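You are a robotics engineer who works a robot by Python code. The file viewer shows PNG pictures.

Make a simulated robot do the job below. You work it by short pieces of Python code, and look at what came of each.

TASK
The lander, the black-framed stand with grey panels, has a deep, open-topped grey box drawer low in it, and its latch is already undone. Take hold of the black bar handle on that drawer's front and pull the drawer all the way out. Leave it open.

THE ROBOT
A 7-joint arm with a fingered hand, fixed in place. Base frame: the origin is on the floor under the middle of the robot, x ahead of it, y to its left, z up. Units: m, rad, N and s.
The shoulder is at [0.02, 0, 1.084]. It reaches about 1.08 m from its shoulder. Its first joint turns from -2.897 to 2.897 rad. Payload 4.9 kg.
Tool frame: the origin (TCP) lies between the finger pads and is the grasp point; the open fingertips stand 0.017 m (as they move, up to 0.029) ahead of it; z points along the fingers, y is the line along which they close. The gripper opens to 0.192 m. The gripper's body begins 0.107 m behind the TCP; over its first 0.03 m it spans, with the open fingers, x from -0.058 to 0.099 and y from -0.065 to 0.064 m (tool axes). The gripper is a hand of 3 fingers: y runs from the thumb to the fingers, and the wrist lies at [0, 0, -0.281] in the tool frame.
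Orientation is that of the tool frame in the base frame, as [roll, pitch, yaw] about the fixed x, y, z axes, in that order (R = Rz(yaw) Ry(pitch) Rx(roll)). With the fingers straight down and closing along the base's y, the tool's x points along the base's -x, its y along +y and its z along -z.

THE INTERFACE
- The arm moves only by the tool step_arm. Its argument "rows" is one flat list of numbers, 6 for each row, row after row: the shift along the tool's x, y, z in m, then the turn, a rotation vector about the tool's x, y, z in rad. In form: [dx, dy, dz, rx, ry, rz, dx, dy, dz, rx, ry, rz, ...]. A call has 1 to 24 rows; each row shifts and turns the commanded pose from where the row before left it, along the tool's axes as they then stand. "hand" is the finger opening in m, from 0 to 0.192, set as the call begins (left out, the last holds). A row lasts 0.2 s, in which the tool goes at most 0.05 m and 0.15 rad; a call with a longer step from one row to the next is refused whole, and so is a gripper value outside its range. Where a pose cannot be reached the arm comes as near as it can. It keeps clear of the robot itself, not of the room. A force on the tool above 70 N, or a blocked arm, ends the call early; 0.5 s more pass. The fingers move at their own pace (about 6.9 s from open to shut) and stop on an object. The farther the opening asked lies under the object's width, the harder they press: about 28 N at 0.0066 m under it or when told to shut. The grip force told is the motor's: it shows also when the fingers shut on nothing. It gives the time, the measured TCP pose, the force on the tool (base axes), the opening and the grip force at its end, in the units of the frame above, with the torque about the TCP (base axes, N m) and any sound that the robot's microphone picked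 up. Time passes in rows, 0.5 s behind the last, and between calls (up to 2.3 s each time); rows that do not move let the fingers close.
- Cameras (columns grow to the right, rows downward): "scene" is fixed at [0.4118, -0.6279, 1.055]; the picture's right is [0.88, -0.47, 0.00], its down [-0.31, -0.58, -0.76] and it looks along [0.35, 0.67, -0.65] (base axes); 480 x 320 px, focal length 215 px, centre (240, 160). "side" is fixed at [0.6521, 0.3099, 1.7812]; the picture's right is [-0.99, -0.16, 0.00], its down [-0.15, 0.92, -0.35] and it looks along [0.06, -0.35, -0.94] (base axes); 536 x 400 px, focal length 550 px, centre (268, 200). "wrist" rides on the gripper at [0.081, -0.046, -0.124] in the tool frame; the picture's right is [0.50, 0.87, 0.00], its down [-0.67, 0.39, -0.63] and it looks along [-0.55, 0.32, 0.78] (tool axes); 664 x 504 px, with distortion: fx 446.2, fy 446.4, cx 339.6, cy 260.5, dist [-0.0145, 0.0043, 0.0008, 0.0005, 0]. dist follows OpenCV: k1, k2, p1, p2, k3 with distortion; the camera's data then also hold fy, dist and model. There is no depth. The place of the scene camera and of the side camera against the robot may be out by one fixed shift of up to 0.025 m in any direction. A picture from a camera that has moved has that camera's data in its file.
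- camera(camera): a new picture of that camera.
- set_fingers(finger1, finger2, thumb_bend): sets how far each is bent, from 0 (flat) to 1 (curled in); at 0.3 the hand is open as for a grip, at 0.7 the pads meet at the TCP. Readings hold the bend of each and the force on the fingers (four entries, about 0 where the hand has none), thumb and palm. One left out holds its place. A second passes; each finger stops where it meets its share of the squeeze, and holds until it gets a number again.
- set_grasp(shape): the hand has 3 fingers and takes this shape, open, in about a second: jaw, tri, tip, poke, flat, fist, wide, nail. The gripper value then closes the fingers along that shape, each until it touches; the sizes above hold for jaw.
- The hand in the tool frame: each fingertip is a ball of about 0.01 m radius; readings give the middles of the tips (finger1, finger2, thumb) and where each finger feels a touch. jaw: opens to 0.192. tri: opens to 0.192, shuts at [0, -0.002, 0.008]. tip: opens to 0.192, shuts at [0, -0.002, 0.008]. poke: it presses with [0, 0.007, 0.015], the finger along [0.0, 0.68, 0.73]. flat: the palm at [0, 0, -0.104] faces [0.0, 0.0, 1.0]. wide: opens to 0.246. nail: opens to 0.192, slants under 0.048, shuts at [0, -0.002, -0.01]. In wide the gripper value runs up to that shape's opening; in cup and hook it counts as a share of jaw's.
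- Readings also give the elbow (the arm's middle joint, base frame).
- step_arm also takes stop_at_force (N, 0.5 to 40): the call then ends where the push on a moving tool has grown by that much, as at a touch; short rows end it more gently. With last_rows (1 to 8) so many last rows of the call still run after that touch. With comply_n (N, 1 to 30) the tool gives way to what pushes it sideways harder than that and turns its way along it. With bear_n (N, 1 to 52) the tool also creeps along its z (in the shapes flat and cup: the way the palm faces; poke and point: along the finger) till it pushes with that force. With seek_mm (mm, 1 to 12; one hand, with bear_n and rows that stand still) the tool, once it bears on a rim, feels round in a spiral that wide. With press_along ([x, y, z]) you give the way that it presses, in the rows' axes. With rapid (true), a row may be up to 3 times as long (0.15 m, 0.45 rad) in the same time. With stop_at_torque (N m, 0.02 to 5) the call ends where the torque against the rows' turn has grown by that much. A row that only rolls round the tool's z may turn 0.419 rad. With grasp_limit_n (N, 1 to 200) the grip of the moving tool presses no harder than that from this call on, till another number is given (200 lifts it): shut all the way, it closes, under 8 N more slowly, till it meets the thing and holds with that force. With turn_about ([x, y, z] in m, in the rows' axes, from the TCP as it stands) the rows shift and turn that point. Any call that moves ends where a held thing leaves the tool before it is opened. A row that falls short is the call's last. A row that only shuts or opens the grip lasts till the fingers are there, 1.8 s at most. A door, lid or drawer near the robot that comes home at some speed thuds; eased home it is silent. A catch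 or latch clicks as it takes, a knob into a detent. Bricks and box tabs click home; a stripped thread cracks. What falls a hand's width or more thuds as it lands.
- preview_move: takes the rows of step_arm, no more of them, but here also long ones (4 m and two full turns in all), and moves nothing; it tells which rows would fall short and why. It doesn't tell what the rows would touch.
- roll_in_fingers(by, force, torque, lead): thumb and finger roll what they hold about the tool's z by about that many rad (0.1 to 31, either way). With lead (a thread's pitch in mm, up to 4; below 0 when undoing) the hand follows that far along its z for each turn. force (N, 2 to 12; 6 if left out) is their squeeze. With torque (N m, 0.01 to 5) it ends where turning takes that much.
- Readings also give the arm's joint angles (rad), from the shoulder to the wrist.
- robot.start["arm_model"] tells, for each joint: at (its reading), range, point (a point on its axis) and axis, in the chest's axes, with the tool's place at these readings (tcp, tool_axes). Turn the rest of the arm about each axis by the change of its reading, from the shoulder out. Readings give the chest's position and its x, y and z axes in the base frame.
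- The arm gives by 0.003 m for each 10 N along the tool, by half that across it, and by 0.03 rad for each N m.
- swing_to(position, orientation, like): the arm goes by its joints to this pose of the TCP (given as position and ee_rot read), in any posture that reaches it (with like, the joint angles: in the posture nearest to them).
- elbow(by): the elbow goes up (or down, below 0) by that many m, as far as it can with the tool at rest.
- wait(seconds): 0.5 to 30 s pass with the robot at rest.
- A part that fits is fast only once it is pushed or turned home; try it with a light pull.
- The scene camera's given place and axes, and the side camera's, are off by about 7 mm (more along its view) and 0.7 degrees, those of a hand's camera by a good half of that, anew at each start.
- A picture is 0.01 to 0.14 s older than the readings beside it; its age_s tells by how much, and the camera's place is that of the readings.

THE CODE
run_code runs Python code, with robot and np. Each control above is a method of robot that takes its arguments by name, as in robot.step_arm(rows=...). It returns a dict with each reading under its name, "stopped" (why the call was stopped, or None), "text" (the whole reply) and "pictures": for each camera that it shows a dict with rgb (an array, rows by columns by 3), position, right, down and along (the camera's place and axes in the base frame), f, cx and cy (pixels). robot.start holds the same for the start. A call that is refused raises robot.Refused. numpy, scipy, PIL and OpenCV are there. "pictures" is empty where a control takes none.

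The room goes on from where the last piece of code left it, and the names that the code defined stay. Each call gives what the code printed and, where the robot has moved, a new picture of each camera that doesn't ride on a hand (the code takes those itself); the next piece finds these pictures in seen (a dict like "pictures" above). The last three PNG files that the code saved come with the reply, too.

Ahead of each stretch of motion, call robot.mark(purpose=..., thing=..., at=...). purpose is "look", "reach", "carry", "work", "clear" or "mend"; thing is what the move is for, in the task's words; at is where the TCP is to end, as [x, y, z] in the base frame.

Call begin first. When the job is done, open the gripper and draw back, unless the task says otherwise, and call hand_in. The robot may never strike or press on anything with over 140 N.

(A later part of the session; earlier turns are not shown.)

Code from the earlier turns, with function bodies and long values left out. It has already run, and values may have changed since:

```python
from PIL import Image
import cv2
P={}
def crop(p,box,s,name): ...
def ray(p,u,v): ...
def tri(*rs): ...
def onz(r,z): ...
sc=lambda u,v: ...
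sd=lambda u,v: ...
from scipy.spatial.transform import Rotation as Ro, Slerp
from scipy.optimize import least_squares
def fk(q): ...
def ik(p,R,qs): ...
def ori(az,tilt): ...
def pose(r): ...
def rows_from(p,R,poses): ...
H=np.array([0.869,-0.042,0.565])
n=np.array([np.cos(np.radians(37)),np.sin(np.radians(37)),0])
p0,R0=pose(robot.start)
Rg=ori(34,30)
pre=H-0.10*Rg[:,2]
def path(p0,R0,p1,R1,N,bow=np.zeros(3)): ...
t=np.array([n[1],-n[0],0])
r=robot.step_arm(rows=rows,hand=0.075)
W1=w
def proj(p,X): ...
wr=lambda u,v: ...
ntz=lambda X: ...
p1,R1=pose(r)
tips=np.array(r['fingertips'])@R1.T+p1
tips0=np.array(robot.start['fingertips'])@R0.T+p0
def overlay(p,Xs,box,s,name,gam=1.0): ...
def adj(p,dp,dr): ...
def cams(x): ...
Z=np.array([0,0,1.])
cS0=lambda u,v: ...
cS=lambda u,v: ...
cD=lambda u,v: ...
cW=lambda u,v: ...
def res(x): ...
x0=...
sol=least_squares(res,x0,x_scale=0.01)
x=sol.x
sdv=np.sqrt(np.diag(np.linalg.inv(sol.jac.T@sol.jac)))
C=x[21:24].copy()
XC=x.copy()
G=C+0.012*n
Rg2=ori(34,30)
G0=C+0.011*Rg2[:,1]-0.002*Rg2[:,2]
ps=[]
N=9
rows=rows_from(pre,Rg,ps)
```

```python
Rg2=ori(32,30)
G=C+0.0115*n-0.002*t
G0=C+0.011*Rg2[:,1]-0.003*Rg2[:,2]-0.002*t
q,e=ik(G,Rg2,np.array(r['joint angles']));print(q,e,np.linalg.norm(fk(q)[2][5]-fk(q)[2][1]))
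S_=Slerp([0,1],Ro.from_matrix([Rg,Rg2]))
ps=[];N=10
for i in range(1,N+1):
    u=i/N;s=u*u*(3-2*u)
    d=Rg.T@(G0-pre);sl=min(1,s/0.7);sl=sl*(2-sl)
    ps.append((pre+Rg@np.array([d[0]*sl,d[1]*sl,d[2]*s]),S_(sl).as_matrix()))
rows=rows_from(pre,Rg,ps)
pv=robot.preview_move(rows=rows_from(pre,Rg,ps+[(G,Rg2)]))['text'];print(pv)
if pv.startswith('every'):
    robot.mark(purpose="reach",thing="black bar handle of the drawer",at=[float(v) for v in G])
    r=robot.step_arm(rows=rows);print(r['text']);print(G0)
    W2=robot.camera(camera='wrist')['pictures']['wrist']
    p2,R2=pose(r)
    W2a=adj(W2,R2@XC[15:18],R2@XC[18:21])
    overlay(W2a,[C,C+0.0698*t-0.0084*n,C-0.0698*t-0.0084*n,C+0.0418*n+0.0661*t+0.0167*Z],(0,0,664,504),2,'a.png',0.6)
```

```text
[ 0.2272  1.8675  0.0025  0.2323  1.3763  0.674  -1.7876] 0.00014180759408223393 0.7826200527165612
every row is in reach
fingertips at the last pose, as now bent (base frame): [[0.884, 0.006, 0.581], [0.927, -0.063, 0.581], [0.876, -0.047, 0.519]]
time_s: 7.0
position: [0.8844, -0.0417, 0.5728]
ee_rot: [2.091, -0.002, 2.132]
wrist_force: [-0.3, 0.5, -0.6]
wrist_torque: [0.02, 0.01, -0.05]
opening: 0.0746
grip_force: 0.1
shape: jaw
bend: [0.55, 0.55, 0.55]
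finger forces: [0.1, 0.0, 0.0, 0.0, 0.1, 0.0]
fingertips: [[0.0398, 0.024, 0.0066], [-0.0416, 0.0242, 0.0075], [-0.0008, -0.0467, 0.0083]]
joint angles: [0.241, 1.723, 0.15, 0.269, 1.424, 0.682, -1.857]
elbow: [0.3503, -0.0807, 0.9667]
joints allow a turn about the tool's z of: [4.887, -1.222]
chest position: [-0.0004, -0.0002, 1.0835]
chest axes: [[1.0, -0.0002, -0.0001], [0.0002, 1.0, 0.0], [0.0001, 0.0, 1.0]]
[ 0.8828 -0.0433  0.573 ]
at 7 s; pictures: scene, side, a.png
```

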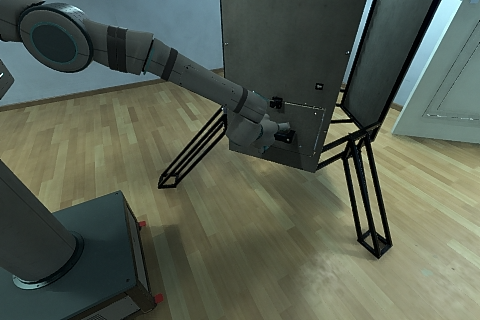

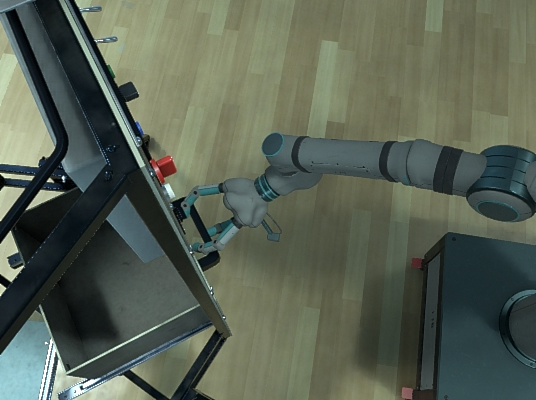

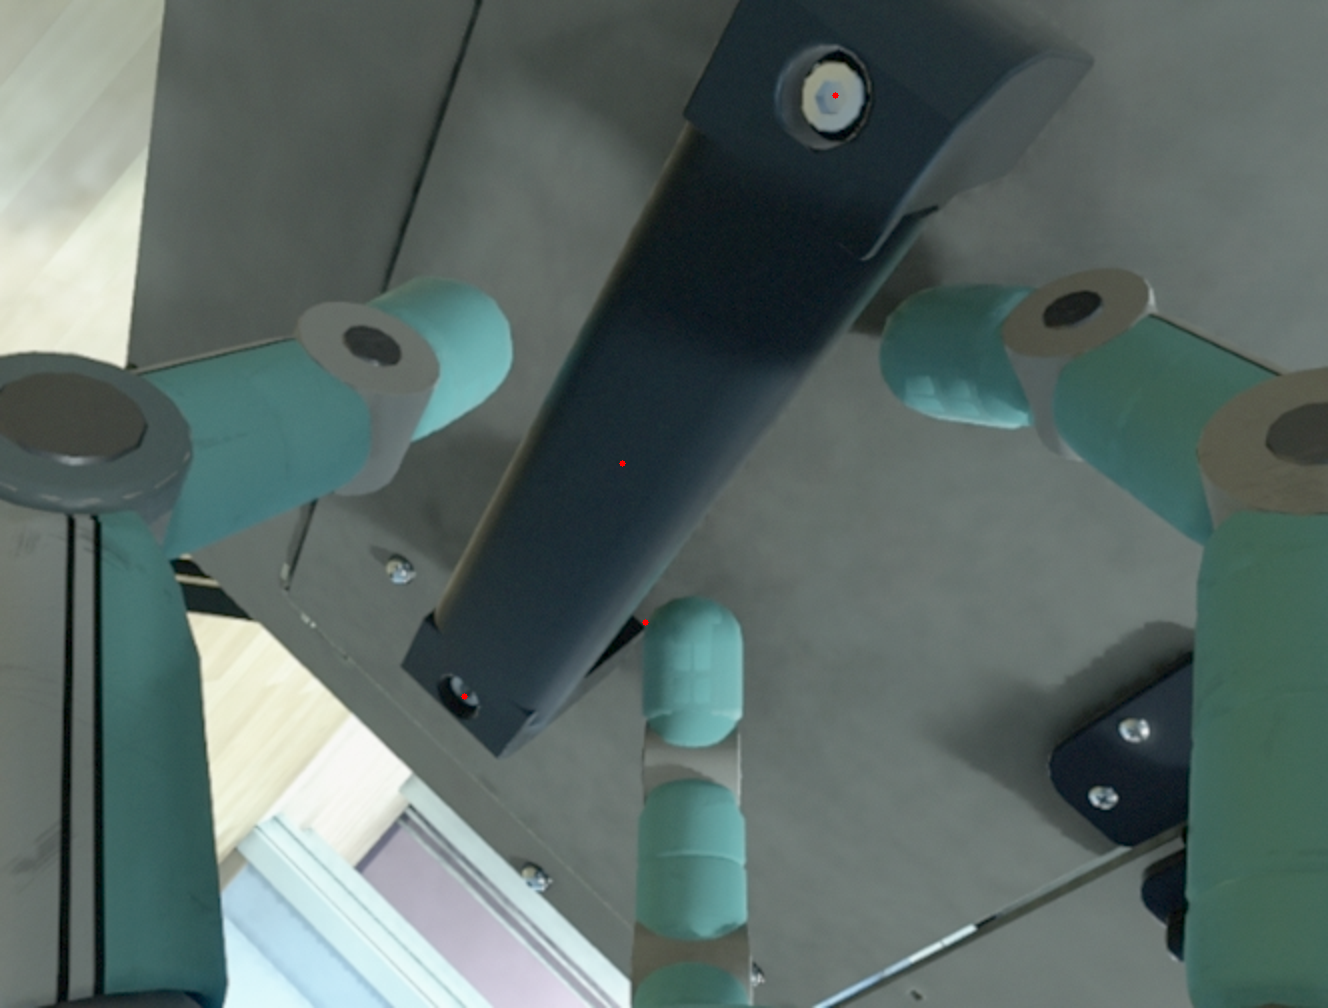

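```python
dG=0.006*n-0.010*Z
ps=[(G0+dG*s,Rg2) for s in [0.1,0.3,0.55,0.8,0.95,1,1,1,1,1,1]]
rows=rows_from(G0,Rg2,ps)
r=robot.step_arm(rows=rows,hand=0.0);print(r['text'])
cmd=G0+dG
W3=robot.camera(camera='wrist')['pictures']['wrist']
p3,R3=pose(r)
for T in np.array(r['fingertips'])@R3.T+p3: print(ntz(T-C))
overlay(W3,[],(0,0,664,504),2,'a.png',0.6)
```

```text
time_s: 9.7
position: [0.8905, -0.0397, 0.5651]
ee_rot: [2.091, 0.0, 2.134]
wrist_force: [1.8, 0.6, 1.0]
mean force: [0.3, -0.07, 0.12]
wrist_torque: [-0.03, 0.0, 0.04]
opening: 0.0405
grip_force: 0.1
shape: jaw
bend: [0.59, 0.66, 0.6]
finger forces: [0.0, 2.0, 0.0, 0.0, 0.1, 0.1]
fingertips: [[0.0308, 0.0175, 0.0077], [-0.0159, 0.0096, 0.0077], [-0.0001, -0.0333, 0.0072]]
touch: [-, [-0.0263, 0.0078, -0.0054], -]
joint angles: [0.232, 1.838, 0.023, 0.251, 1.391, 0.681, -1.812]
elbow: [0.3473, -0.0803, 0.9427]
joints allow a turn about the tool's z of: [4.712, -1.222]
chest position: [-0.0004, -0.0002, 1.0835]
chest axes: [[1.0, -0.0002, -0.0001], [0.0002, 1.0, 0.0], [0.0001, 0.0, 1.0]]
[ 0.0291 -0.0294  0.0145]
[0.0213 0.0168 0.0077]
[ 0.0009 -0.0007 -0.0293]
at 10 s; pictures: scene, side, a.png
```

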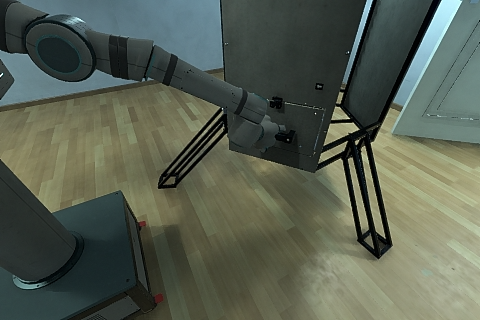

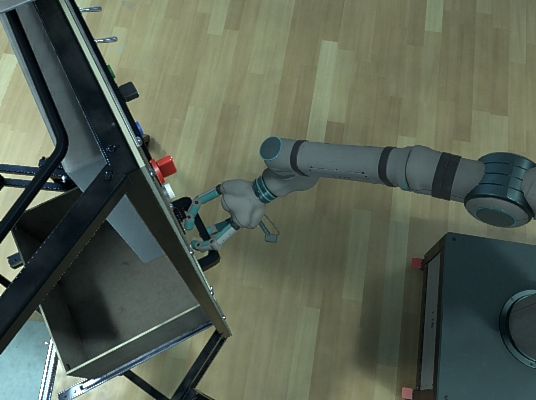

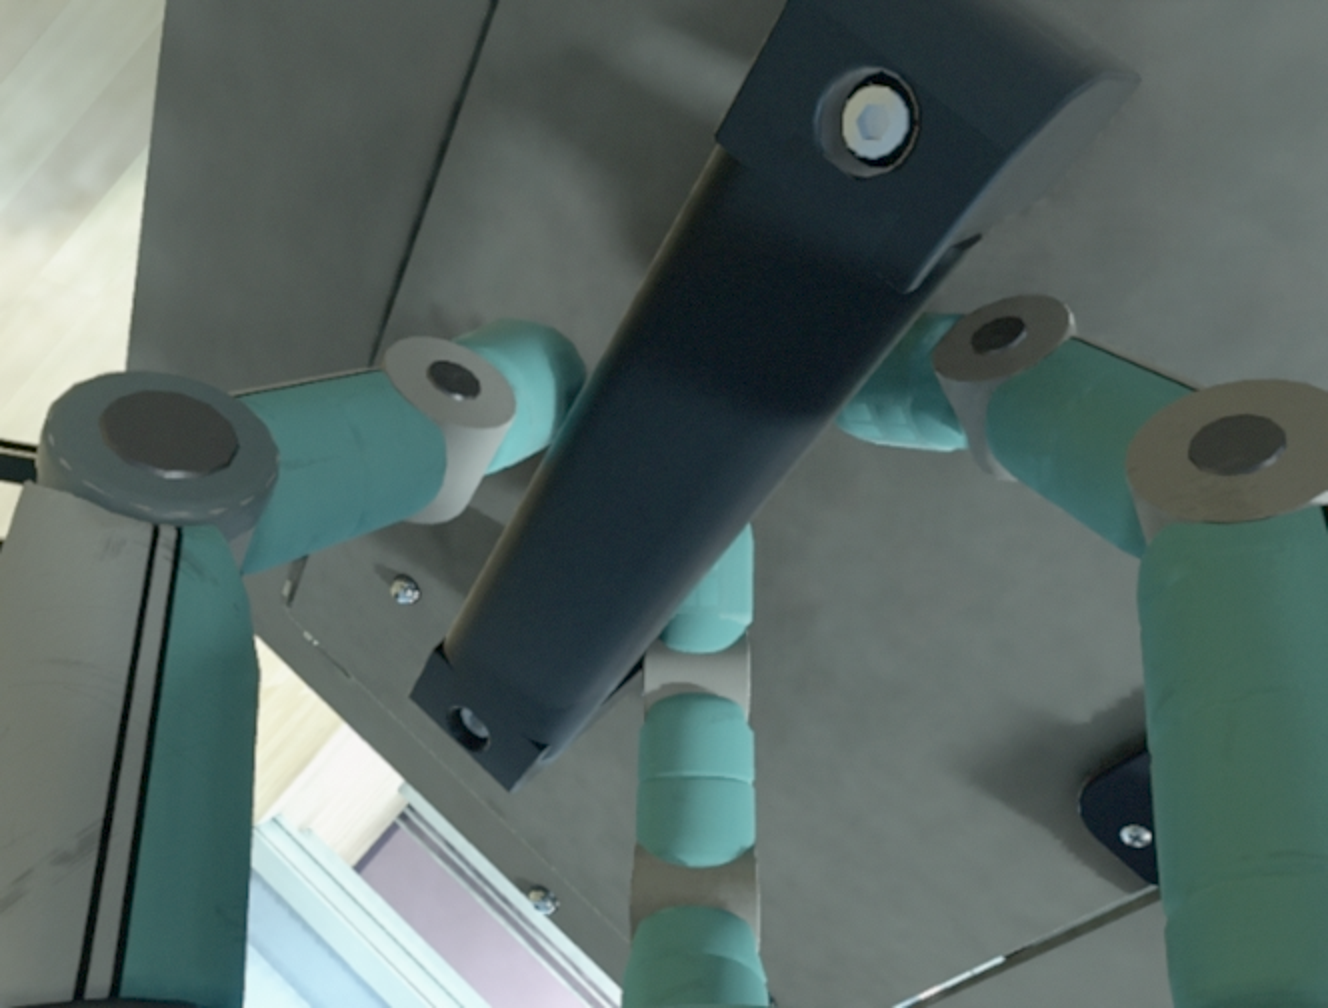

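```python
r=robot.wait(seconds=0.6);print(r['text'])
p3,R3=pose(r)
for T in np.array(r['fingertips'])@R3.T+p3: print(ntz(T-C))
W3=robot.camera(camera='wrist')['pictures']['wrist']
overlay(W3,[],(0,0,664,504),2,'a.png',0.6)
```

```text
time_s: 10.3
position: [0.8909, -0.0397, 0.5656]
ee_rot: [2.091, 0.0, 2.134]
wrist_force: [3.0, -0.1, 2.9]
mean force: [2.55, 0.37, 1.81]
wrist_torque: [-0.09, -0.01, 0.05]
opening: 0.0371
grip_force: 9.2
shape: jaw
bend: [0.59, 0.67, 0.6]
finger forces: [0.0, 3.8, 0.0, 0.1, 0.2, 0.0]
fingertips: [[0.0308, 0.0175, 0.0077], [-0.0108, 0.0091, 0.0101], [-0.0001, -0.0333, 0.0072]]
touch: [-, [-0.0228, 0.0088, -0.0066], -]
joint angles: [0.232, 1.838, 0.023, 0.251, 1.389, 0.681, -1.81]
elbow: [0.3472, -0.0805, 0.9465]
chest position: [-0.0004, -0.0002, 1.0835]
chest axes: [[1.0, -0.0002, -0.0001], [0.0002, 1.0, 0.0], [0.0001, 0.0, 1.0]]
[ 0.0294 -0.0292  0.015 ]
[0.0239 0.0121 0.0065]
[ 0.0013 -0.0005 -0.0288]
at 10 s; pictures: scene, side, a.png
```

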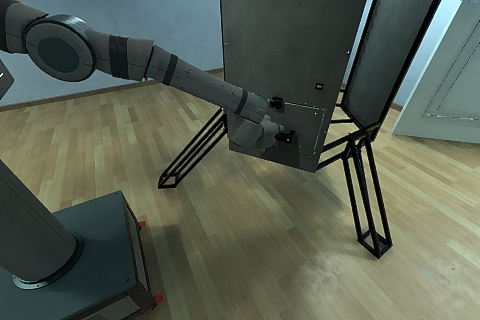

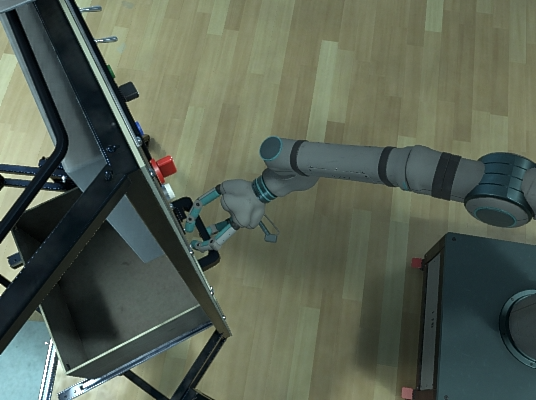

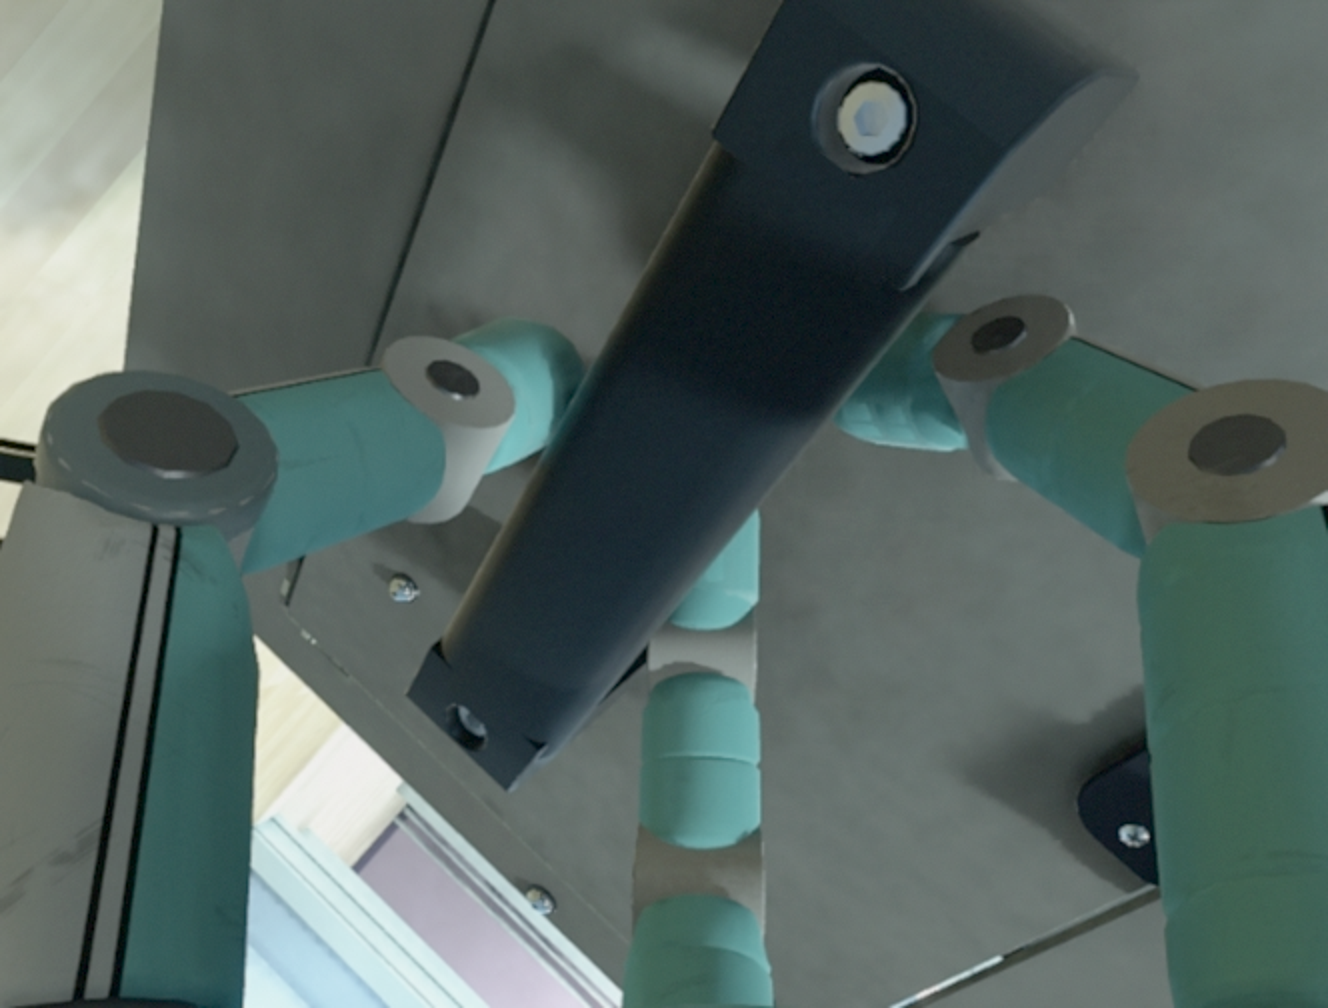

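```python
r=robot.wait(seconds=1.0);print(r['text'])
p3,R3=pose(r)
for T in np.array(r['fingertips'])@R3.T+p3: print(ntz(T-C))
W3=robot.camera(camera='wrist')['pictures']['wrist']
overlay(W3,[],(0,0,664,504),2,'a.png',0.6)
```

```text
time_s: 11.3
position: [0.8885, -0.0395, 0.563]
ee_rot: [2.098, 0.007, 2.138]
wrist_force: [6.0, -0.5, 0.4]
mean force: [5.8, 0.0, 0.2]
wrist_torque: [-0.28, 0.0, 0.19]
opening: 0.0313
grip_force: 28.0
shape: jaw
bend: [0.71, 0.73, 0.61]
finger forces: [0.0, 6.9, 0.1, 0.1, 21.4, 0.0]
fingertips: [[0.0148, 0.0059, 0.0002], [0.0009, 0.006, 0.0028], [0.0006, -0.0264, 0.0055]]
touch: [-, [-0.0182, 0.0089, -0.012], [-0.0001, -0.0226, -0.0012]]
joint angles: [0.23, 1.847, 0.016, 0.248, 1.379, 0.679, -1.806]
elbow: [0.3468, -0.078, 0.946]
chest position: [-0.0003, -0.0002, 1.0835]
chest axes: [[1.0, -0.0002, -0.0002], [0.0002, 1.0, 0.0], [0.0002, 0.0, 1.0]]
[ 0.014  -0.0159  0.006 ]
[ 0.0152 -0.0018  0.0048]
[ 0.0013 -0.0024 -0.0245]
at 11 s; pictures: scene, side, a.png
```

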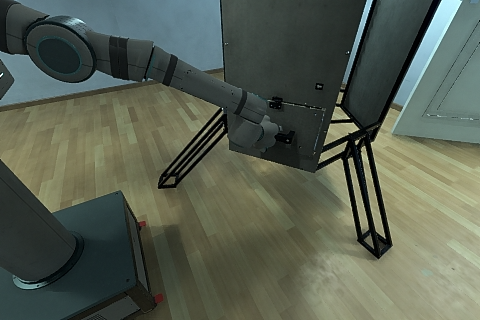

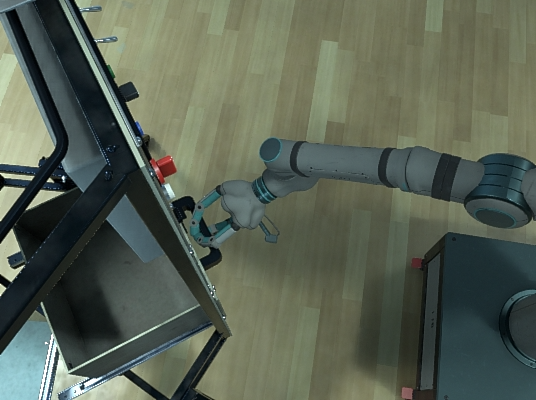

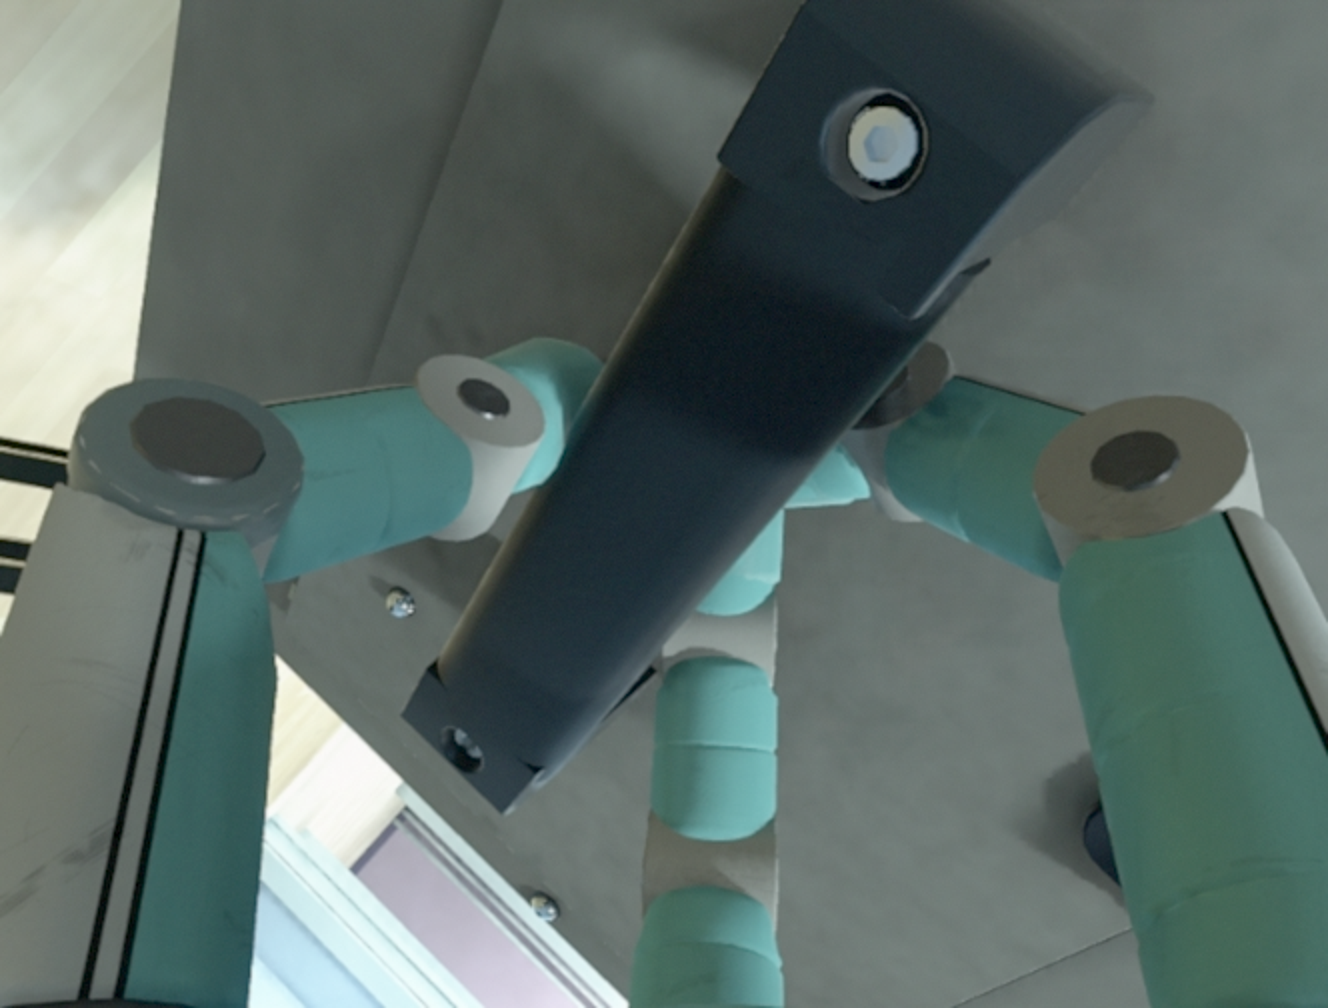

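```python
pg=p3.copy()
ps=[(cmd-n*0.017*k,Rg2) for k in range(1,25)]
rows=rows_from(cmd,Rg2,ps)
D=cams(XC)[1]
print('drawer back',ntz(onz(ray(D,203/3,1120/3),0.67)-C))
robot.mark(purpose="work",thing="drawer, by its black bar handle",at=[float(v) for v in pg-0.32*n])
r=robot.step_arm(rows=rows,stop_at_force=16);print(r['text'])
p4,R4=pose(r);print(ntz(p4-pg),ntz(np.array(r['wrist_force'])))
W4=robot.camera(camera='wrist')['pictures']['wrist']
overlay(W4,[],(0,0,664,504),2,'a.png',0.6)
```

```text
drawer back [ 0.3554 -0.1795  0.1081]
time_s: 22.6
position: [0.6845, -0.1936, 0.5615]
ee_rot: [2.1, 0.013, 2.146]
wrist_force: [7.8, 1.3, -0.3]
wrist_torque: [-0.3, 0.01, 0.2]
opening: 0.0294
grip_force: 27.9
shape: jaw
bend: [0.71, 0.73, 0.62]
finger forces: [1.3, 19.2, 0.0, 0.1, 22.2, 0.0]
fingertips: [[0.0141, 0.0037, -0.0007], [0.0012, 0.0058, 0.0033], [0.0002, -0.0251, 0.0048]]
touch: [[0.0343, 0.0066, -0.0167], [-0.0186, 0.0088, -0.0139], [0.0003, -0.0222, -0.0024]]
joint angles: [0.607, 1.251, 0.545, 0.723, 1.539, 0.922, -2.414]
elbow: [0.2987, -0.1938, 1.0618]
joints allow a turn about the tool's z of: [5.411, -0.698]
chest position: [-0.0003, -0.0002, 1.0835]
chest axes: [[1.0, -0.0002, -0.0002], [0.0002, 1.0, 0.0], [0.0002, 0.0, 1.0]]
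stopped in row 16: the force on the tool changed by as much as was asked; the commanded pose now lies on the row's line, as far along as the tool got
[-0.2557  0.0003 -0.0015] [ 7.0117  3.6559 -0.3   ]
at 23 s; pictures: scene, side, a.png
```

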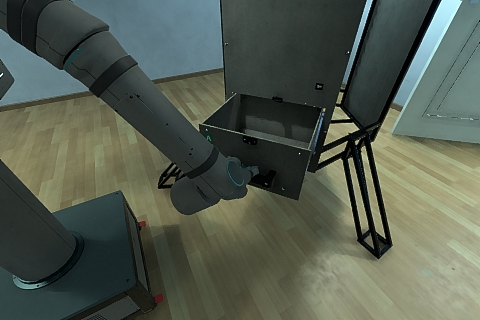

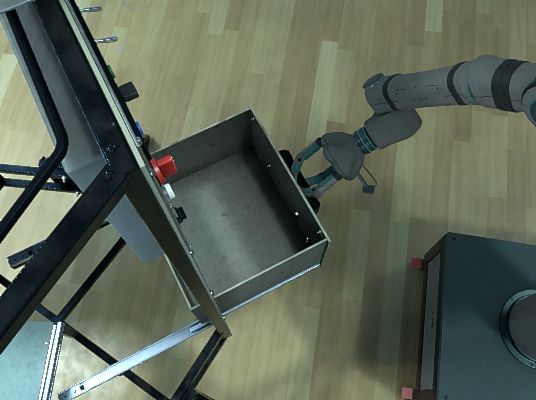

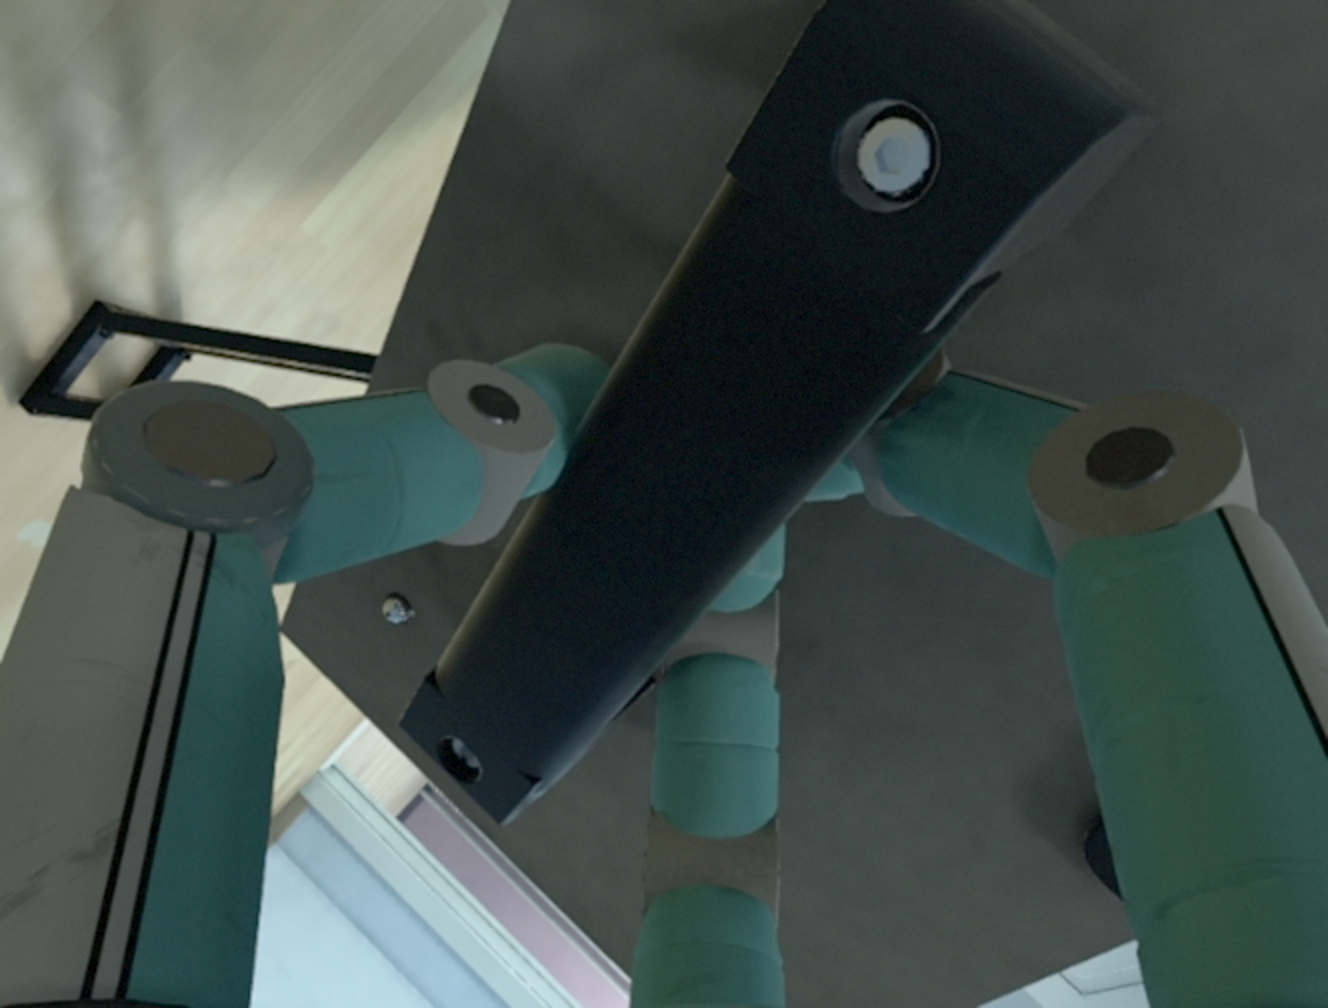

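```python
sdp=robot.camera(camera='side')['pictures']['side'];scp=robot.camera(camera='scene')['pictures']['scene']
overlay(sdp,[],(40,200,350,400),4,'a.png',0.7)
overlay(P['side'],[],(40,200,350,400),4,'b.png',0.7)
overlay(scp,[],(180,70,350,210),6,'c.png',0.7)
```

```text
at 23 s; pictures: a.png, b.png, c.png
```

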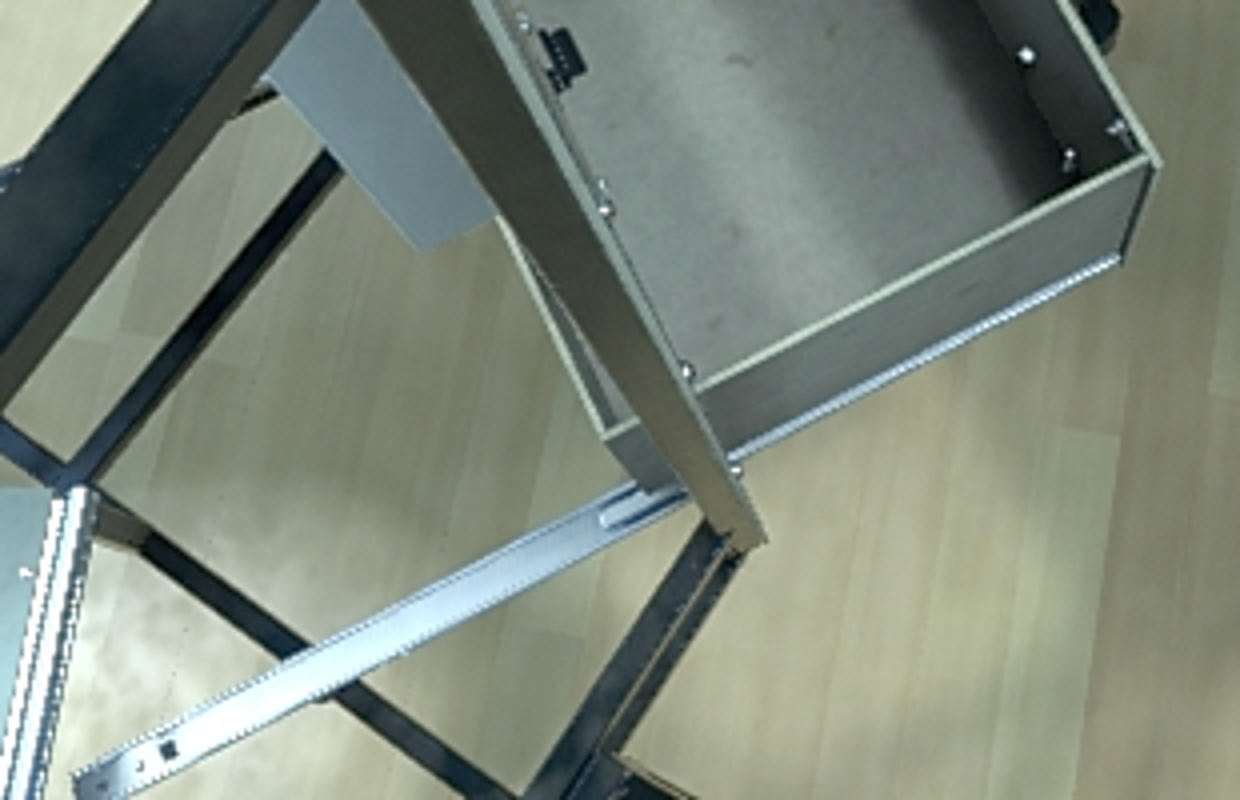

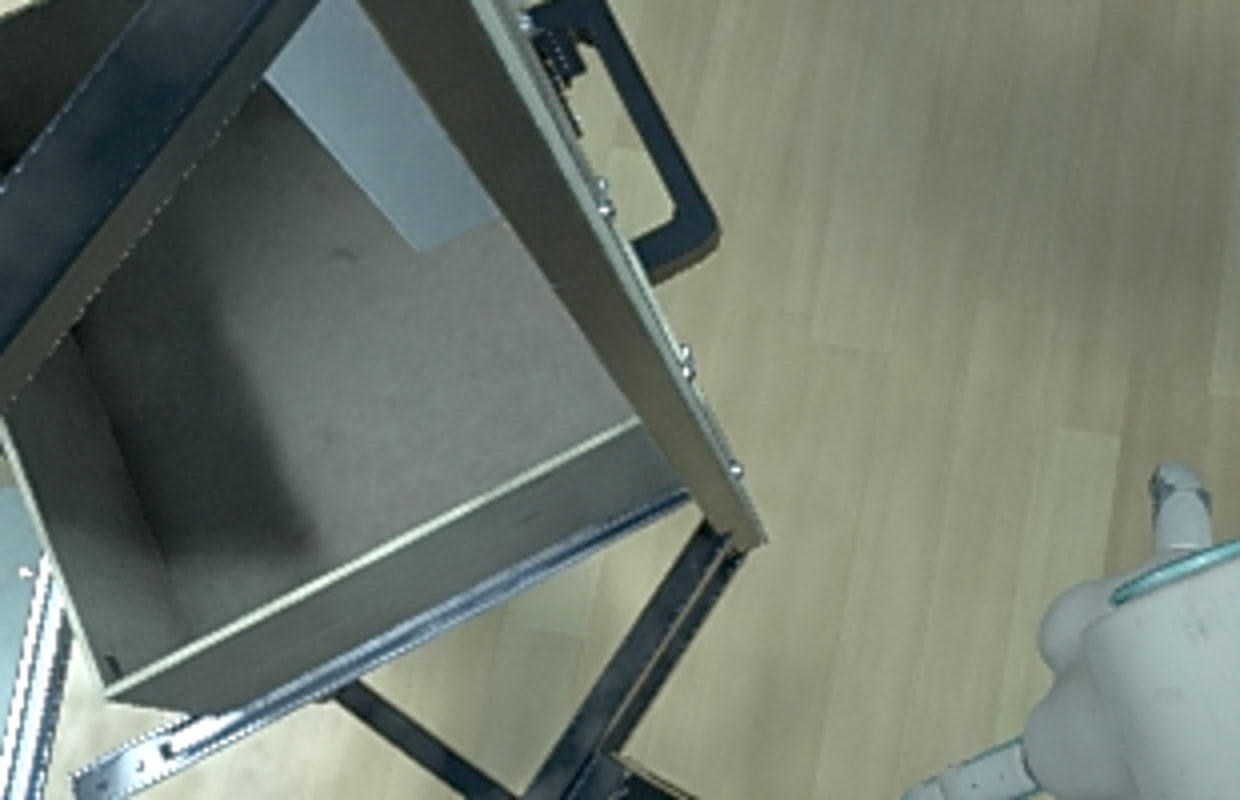

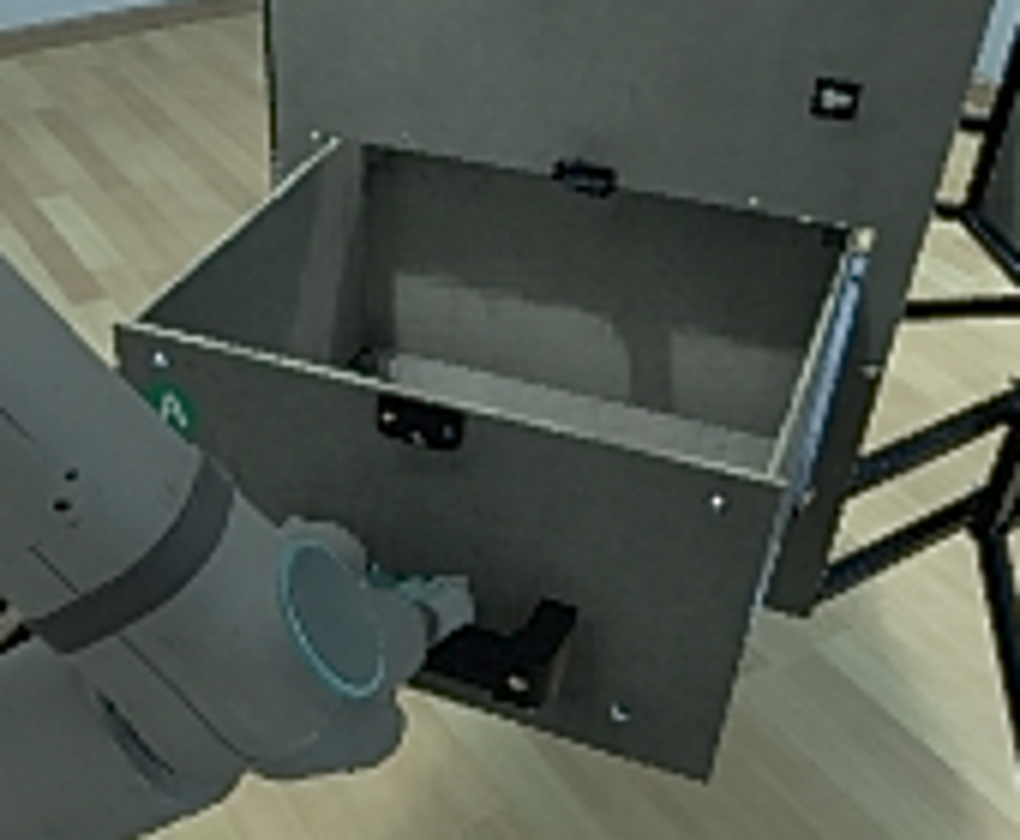

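```python
f=lambda u,v:ntz(onz(ray(D,40+u/4,200+v/4),0.675)-C)
print(f(108,696),f(607,437),f(1152,156))
robot.mark(purpose="work",thing="drawer, by its black bar handle",at=[float(v) for v in p4-0.005*n])
d=Rg2.T@(-n*0.002)
r=robot.step_arm(rows=[float(v) for v in list(d)+[0,0,0]]*10,stop_at_force=22);print(r['text'])
p5,R5=pose(r);print(ntz(p5-pg),ntz(np.array(r['wrist_force'])))
sdp2=robot.camera(camera='side')['pictures']['side']
overlay(sdp2,[],(40,200,350,400),4,'a.png',0.7)
W5=robot.camera(camera='wrist')['pictures']['wrist']
overlay(W5,[],(0,0,664,504),2,'b.png',0.6)
```

```text
[ 0.3555 -0.1811  0.1131] [ 0.0921 -0.1797  0.1131] [-0.2208 -0.1788  0.1131]
time_s: 24.5
position: [0.6857, -0.1935, 0.5604]
ee_rot: [2.098, 0.008, 2.133]
wrist_force: [8.5, 0.9, 0.2]
wrist_torque: [-0.25, 0.0, 0.16]
opening: 0.027
grip_force: 28.0
shape: jaw
bend: [0.71, 0.73, 0.63]
finger forces: [2.1, 18.1, 0.0, 0.0, 22.1, 0.0]
fingertips: [[0.0141, 0.0037, -0.0007], [0.0022, 0.0068, 0.0032], [-0.0005, -0.0239, 0.0054]]
touch: [[0.0351, 0.0073, -0.0175], [-0.0183, 0.0093, -0.0144], [-0.0003, -0.022, -0.0031]]
joint angles: [0.607, 1.251, 0.548, 0.721, 1.552, 0.92, -2.414]
elbow: [0.2964, -0.1938, 1.0602]
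joints allow a turn about the tool's z of: [5.411, -0.698]
chest position: [-0.0003, -0.0002, 1.0835]
chest axes: [[1.0, -0.0002, -0.0002], [0.0002, 1.0, 0.0], [0.0002, 0.0, 1.0]]
stopped in row 7: the force on the tool changed by as much as was asked; the commanded pose now lies on the row's line, as far along as the tool got
[-0.2546  0.0009 -0.0026] [7.33   4.3967 0.2   ]
at 25 s; pictures: scene, side, a.png, b.png
```

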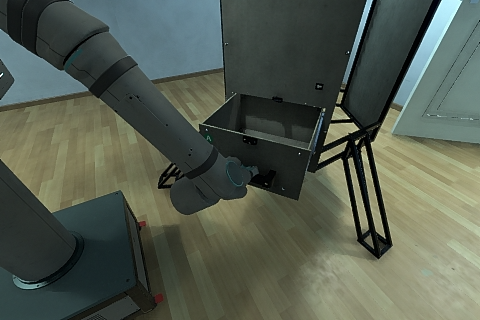

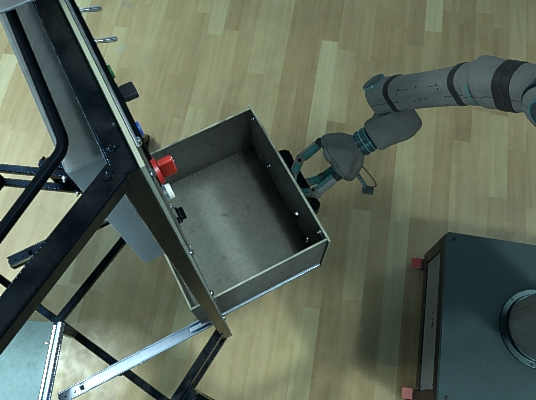

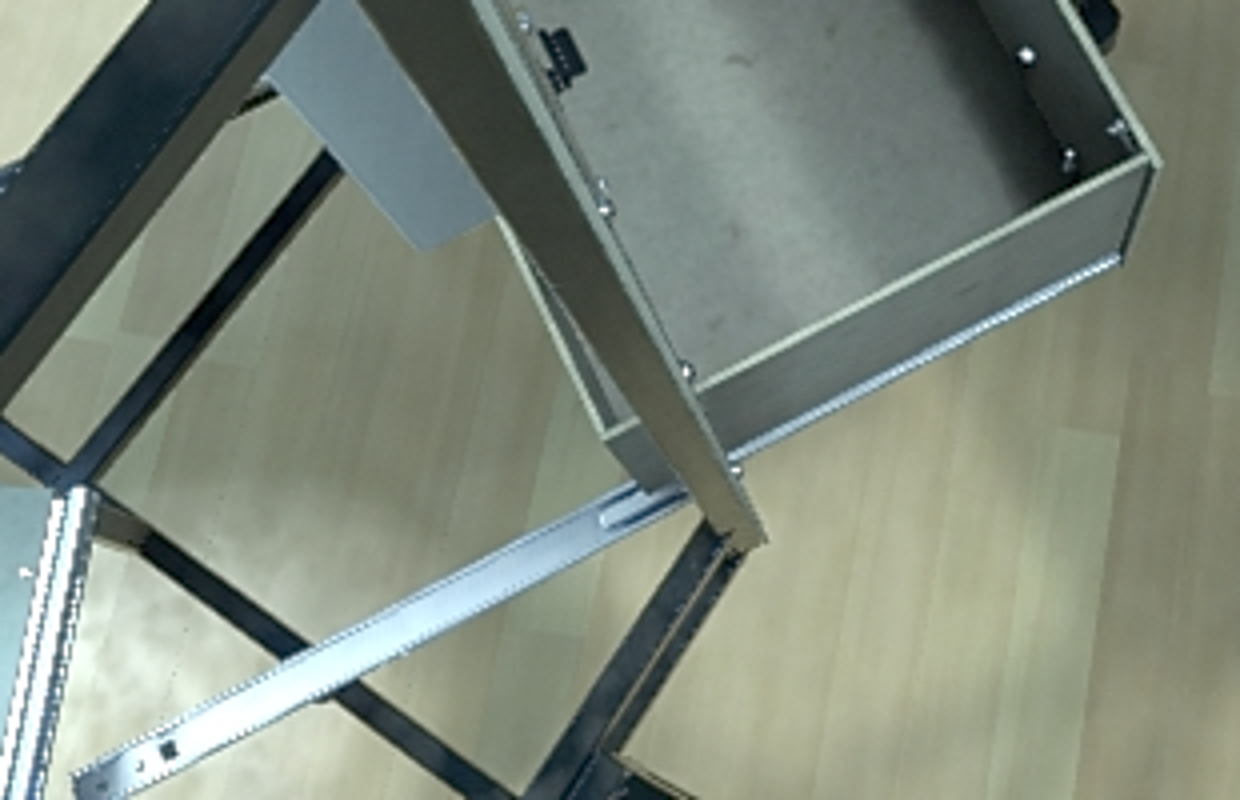

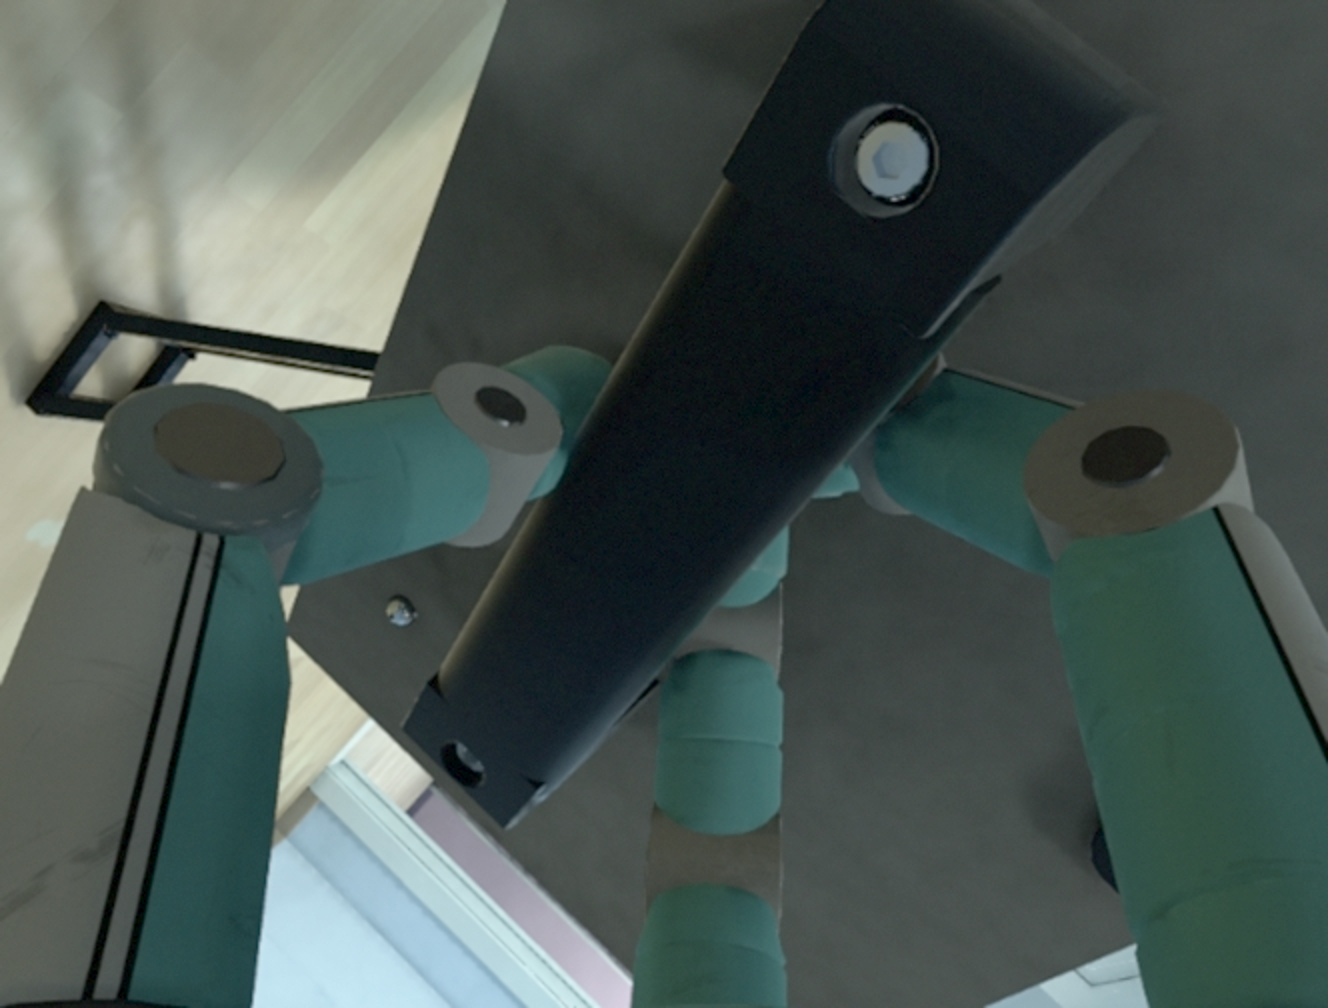

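```python
def screw_n(Wp,Rt,u,v):
    o,d=ray(adj(Wp,Rt@XC[15:18],Rt@XC[18:21]),u/2,v/2)
    s=((C-0.0698*t)-o)@t/(d@t);return ntz(o+s*d-C)
print(screw_n(W2,R2,833,96),screw_n(W5,R5,893,161))
trav=screw_n(W2,R2,833,96)[0]-screw_n(W5,R5,893,161)[0];print(trav)
C2=C-trav*n;rel=ntz(p5-C2);print(rel)
a0,b0=rel[0]-0.001,rel[2]
ta=np.interp(np.arange(1,14),[0,3,7,12,13],[a0,0.012,0.007,0.003,0.003])
tb=np.interp(np.arange(1,14),[0,4,12,13],[b0,0.0,0.010,0.010])
ps=[(p5+(a-a0)*n+(b-b0)*Z,Rg2) for a,b in zip(ta,tb)]
end=ps[-1][0]-0.12*Rg2[:,2]
robot.mark(purpose="clear",thing="black bar handle of the drawer",at=[float(v) for v in end])
r=robot.step_arm(rows=rows_from(p5,Rg2,ps),hand=0.078);print(r['text'])
p6,R6=pose(r)
for T in np.array(r['fingertips'])@R6.T+p6: print(ntz(T-C2),R6.T@(T-C2))
W6=robot.camera(camera='wrist')['pictures']['wrist']
overlay(W6,[],(0,0,664,504),2,'a.png',0.6)
```

```text
[-0.0094 -0.0698  0.    ] [-0.2766 -0.0698  0.0006]
0.2671809839841169
[ 0.0223 -0.0004 -0.0015]
time_s: 27.3
position: [0.6697, -0.2052, 0.5752]
ee_rot: [2.091, 0.003, 2.127]
wrist_force: [-0.5, 0.4, 0.4]
wrist_torque: [-0.01, 0.0, -0.02]
opening: 0.078
grip_force: 0.1
shape: jaw
bend: [0.54, 0.54, 0.53]
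finger forces: [0.1, 0.1, 0.0, 0.1, 0.0, 0.1]
fingertips: [[0.0413, 0.024, 0.0077], [-0.042, 0.0241, 0.0078], [-0.0004, -0.0496, 0.007]]
joint angles: [0.642, 1.189, 0.574, 0.771, 1.541, 0.941, -2.428]
elbow: [0.289, -0.1988, 1.0773]
joints allow a turn about the tool's z of: [5.411, -0.698]
chest position: [-0.0004, -0.0002, 1.0835]
chest axes: [[1.0, -0.0002, -0.0001], [0.0002, 1.0, 0.0], [0.0001, 0.0, 1.0]]
[ 0.0247 -0.0402  0.0301] [0.0422 0.0367 0.0032]
[0.0174 0.0428 0.0304] [-0.0411  0.0368  0.0033]
[-0.0161 -0.0018 -0.0332] [ 0.0005 -0.0369  0.0025]
at 27 s; pictures: scene, side, a.png
```

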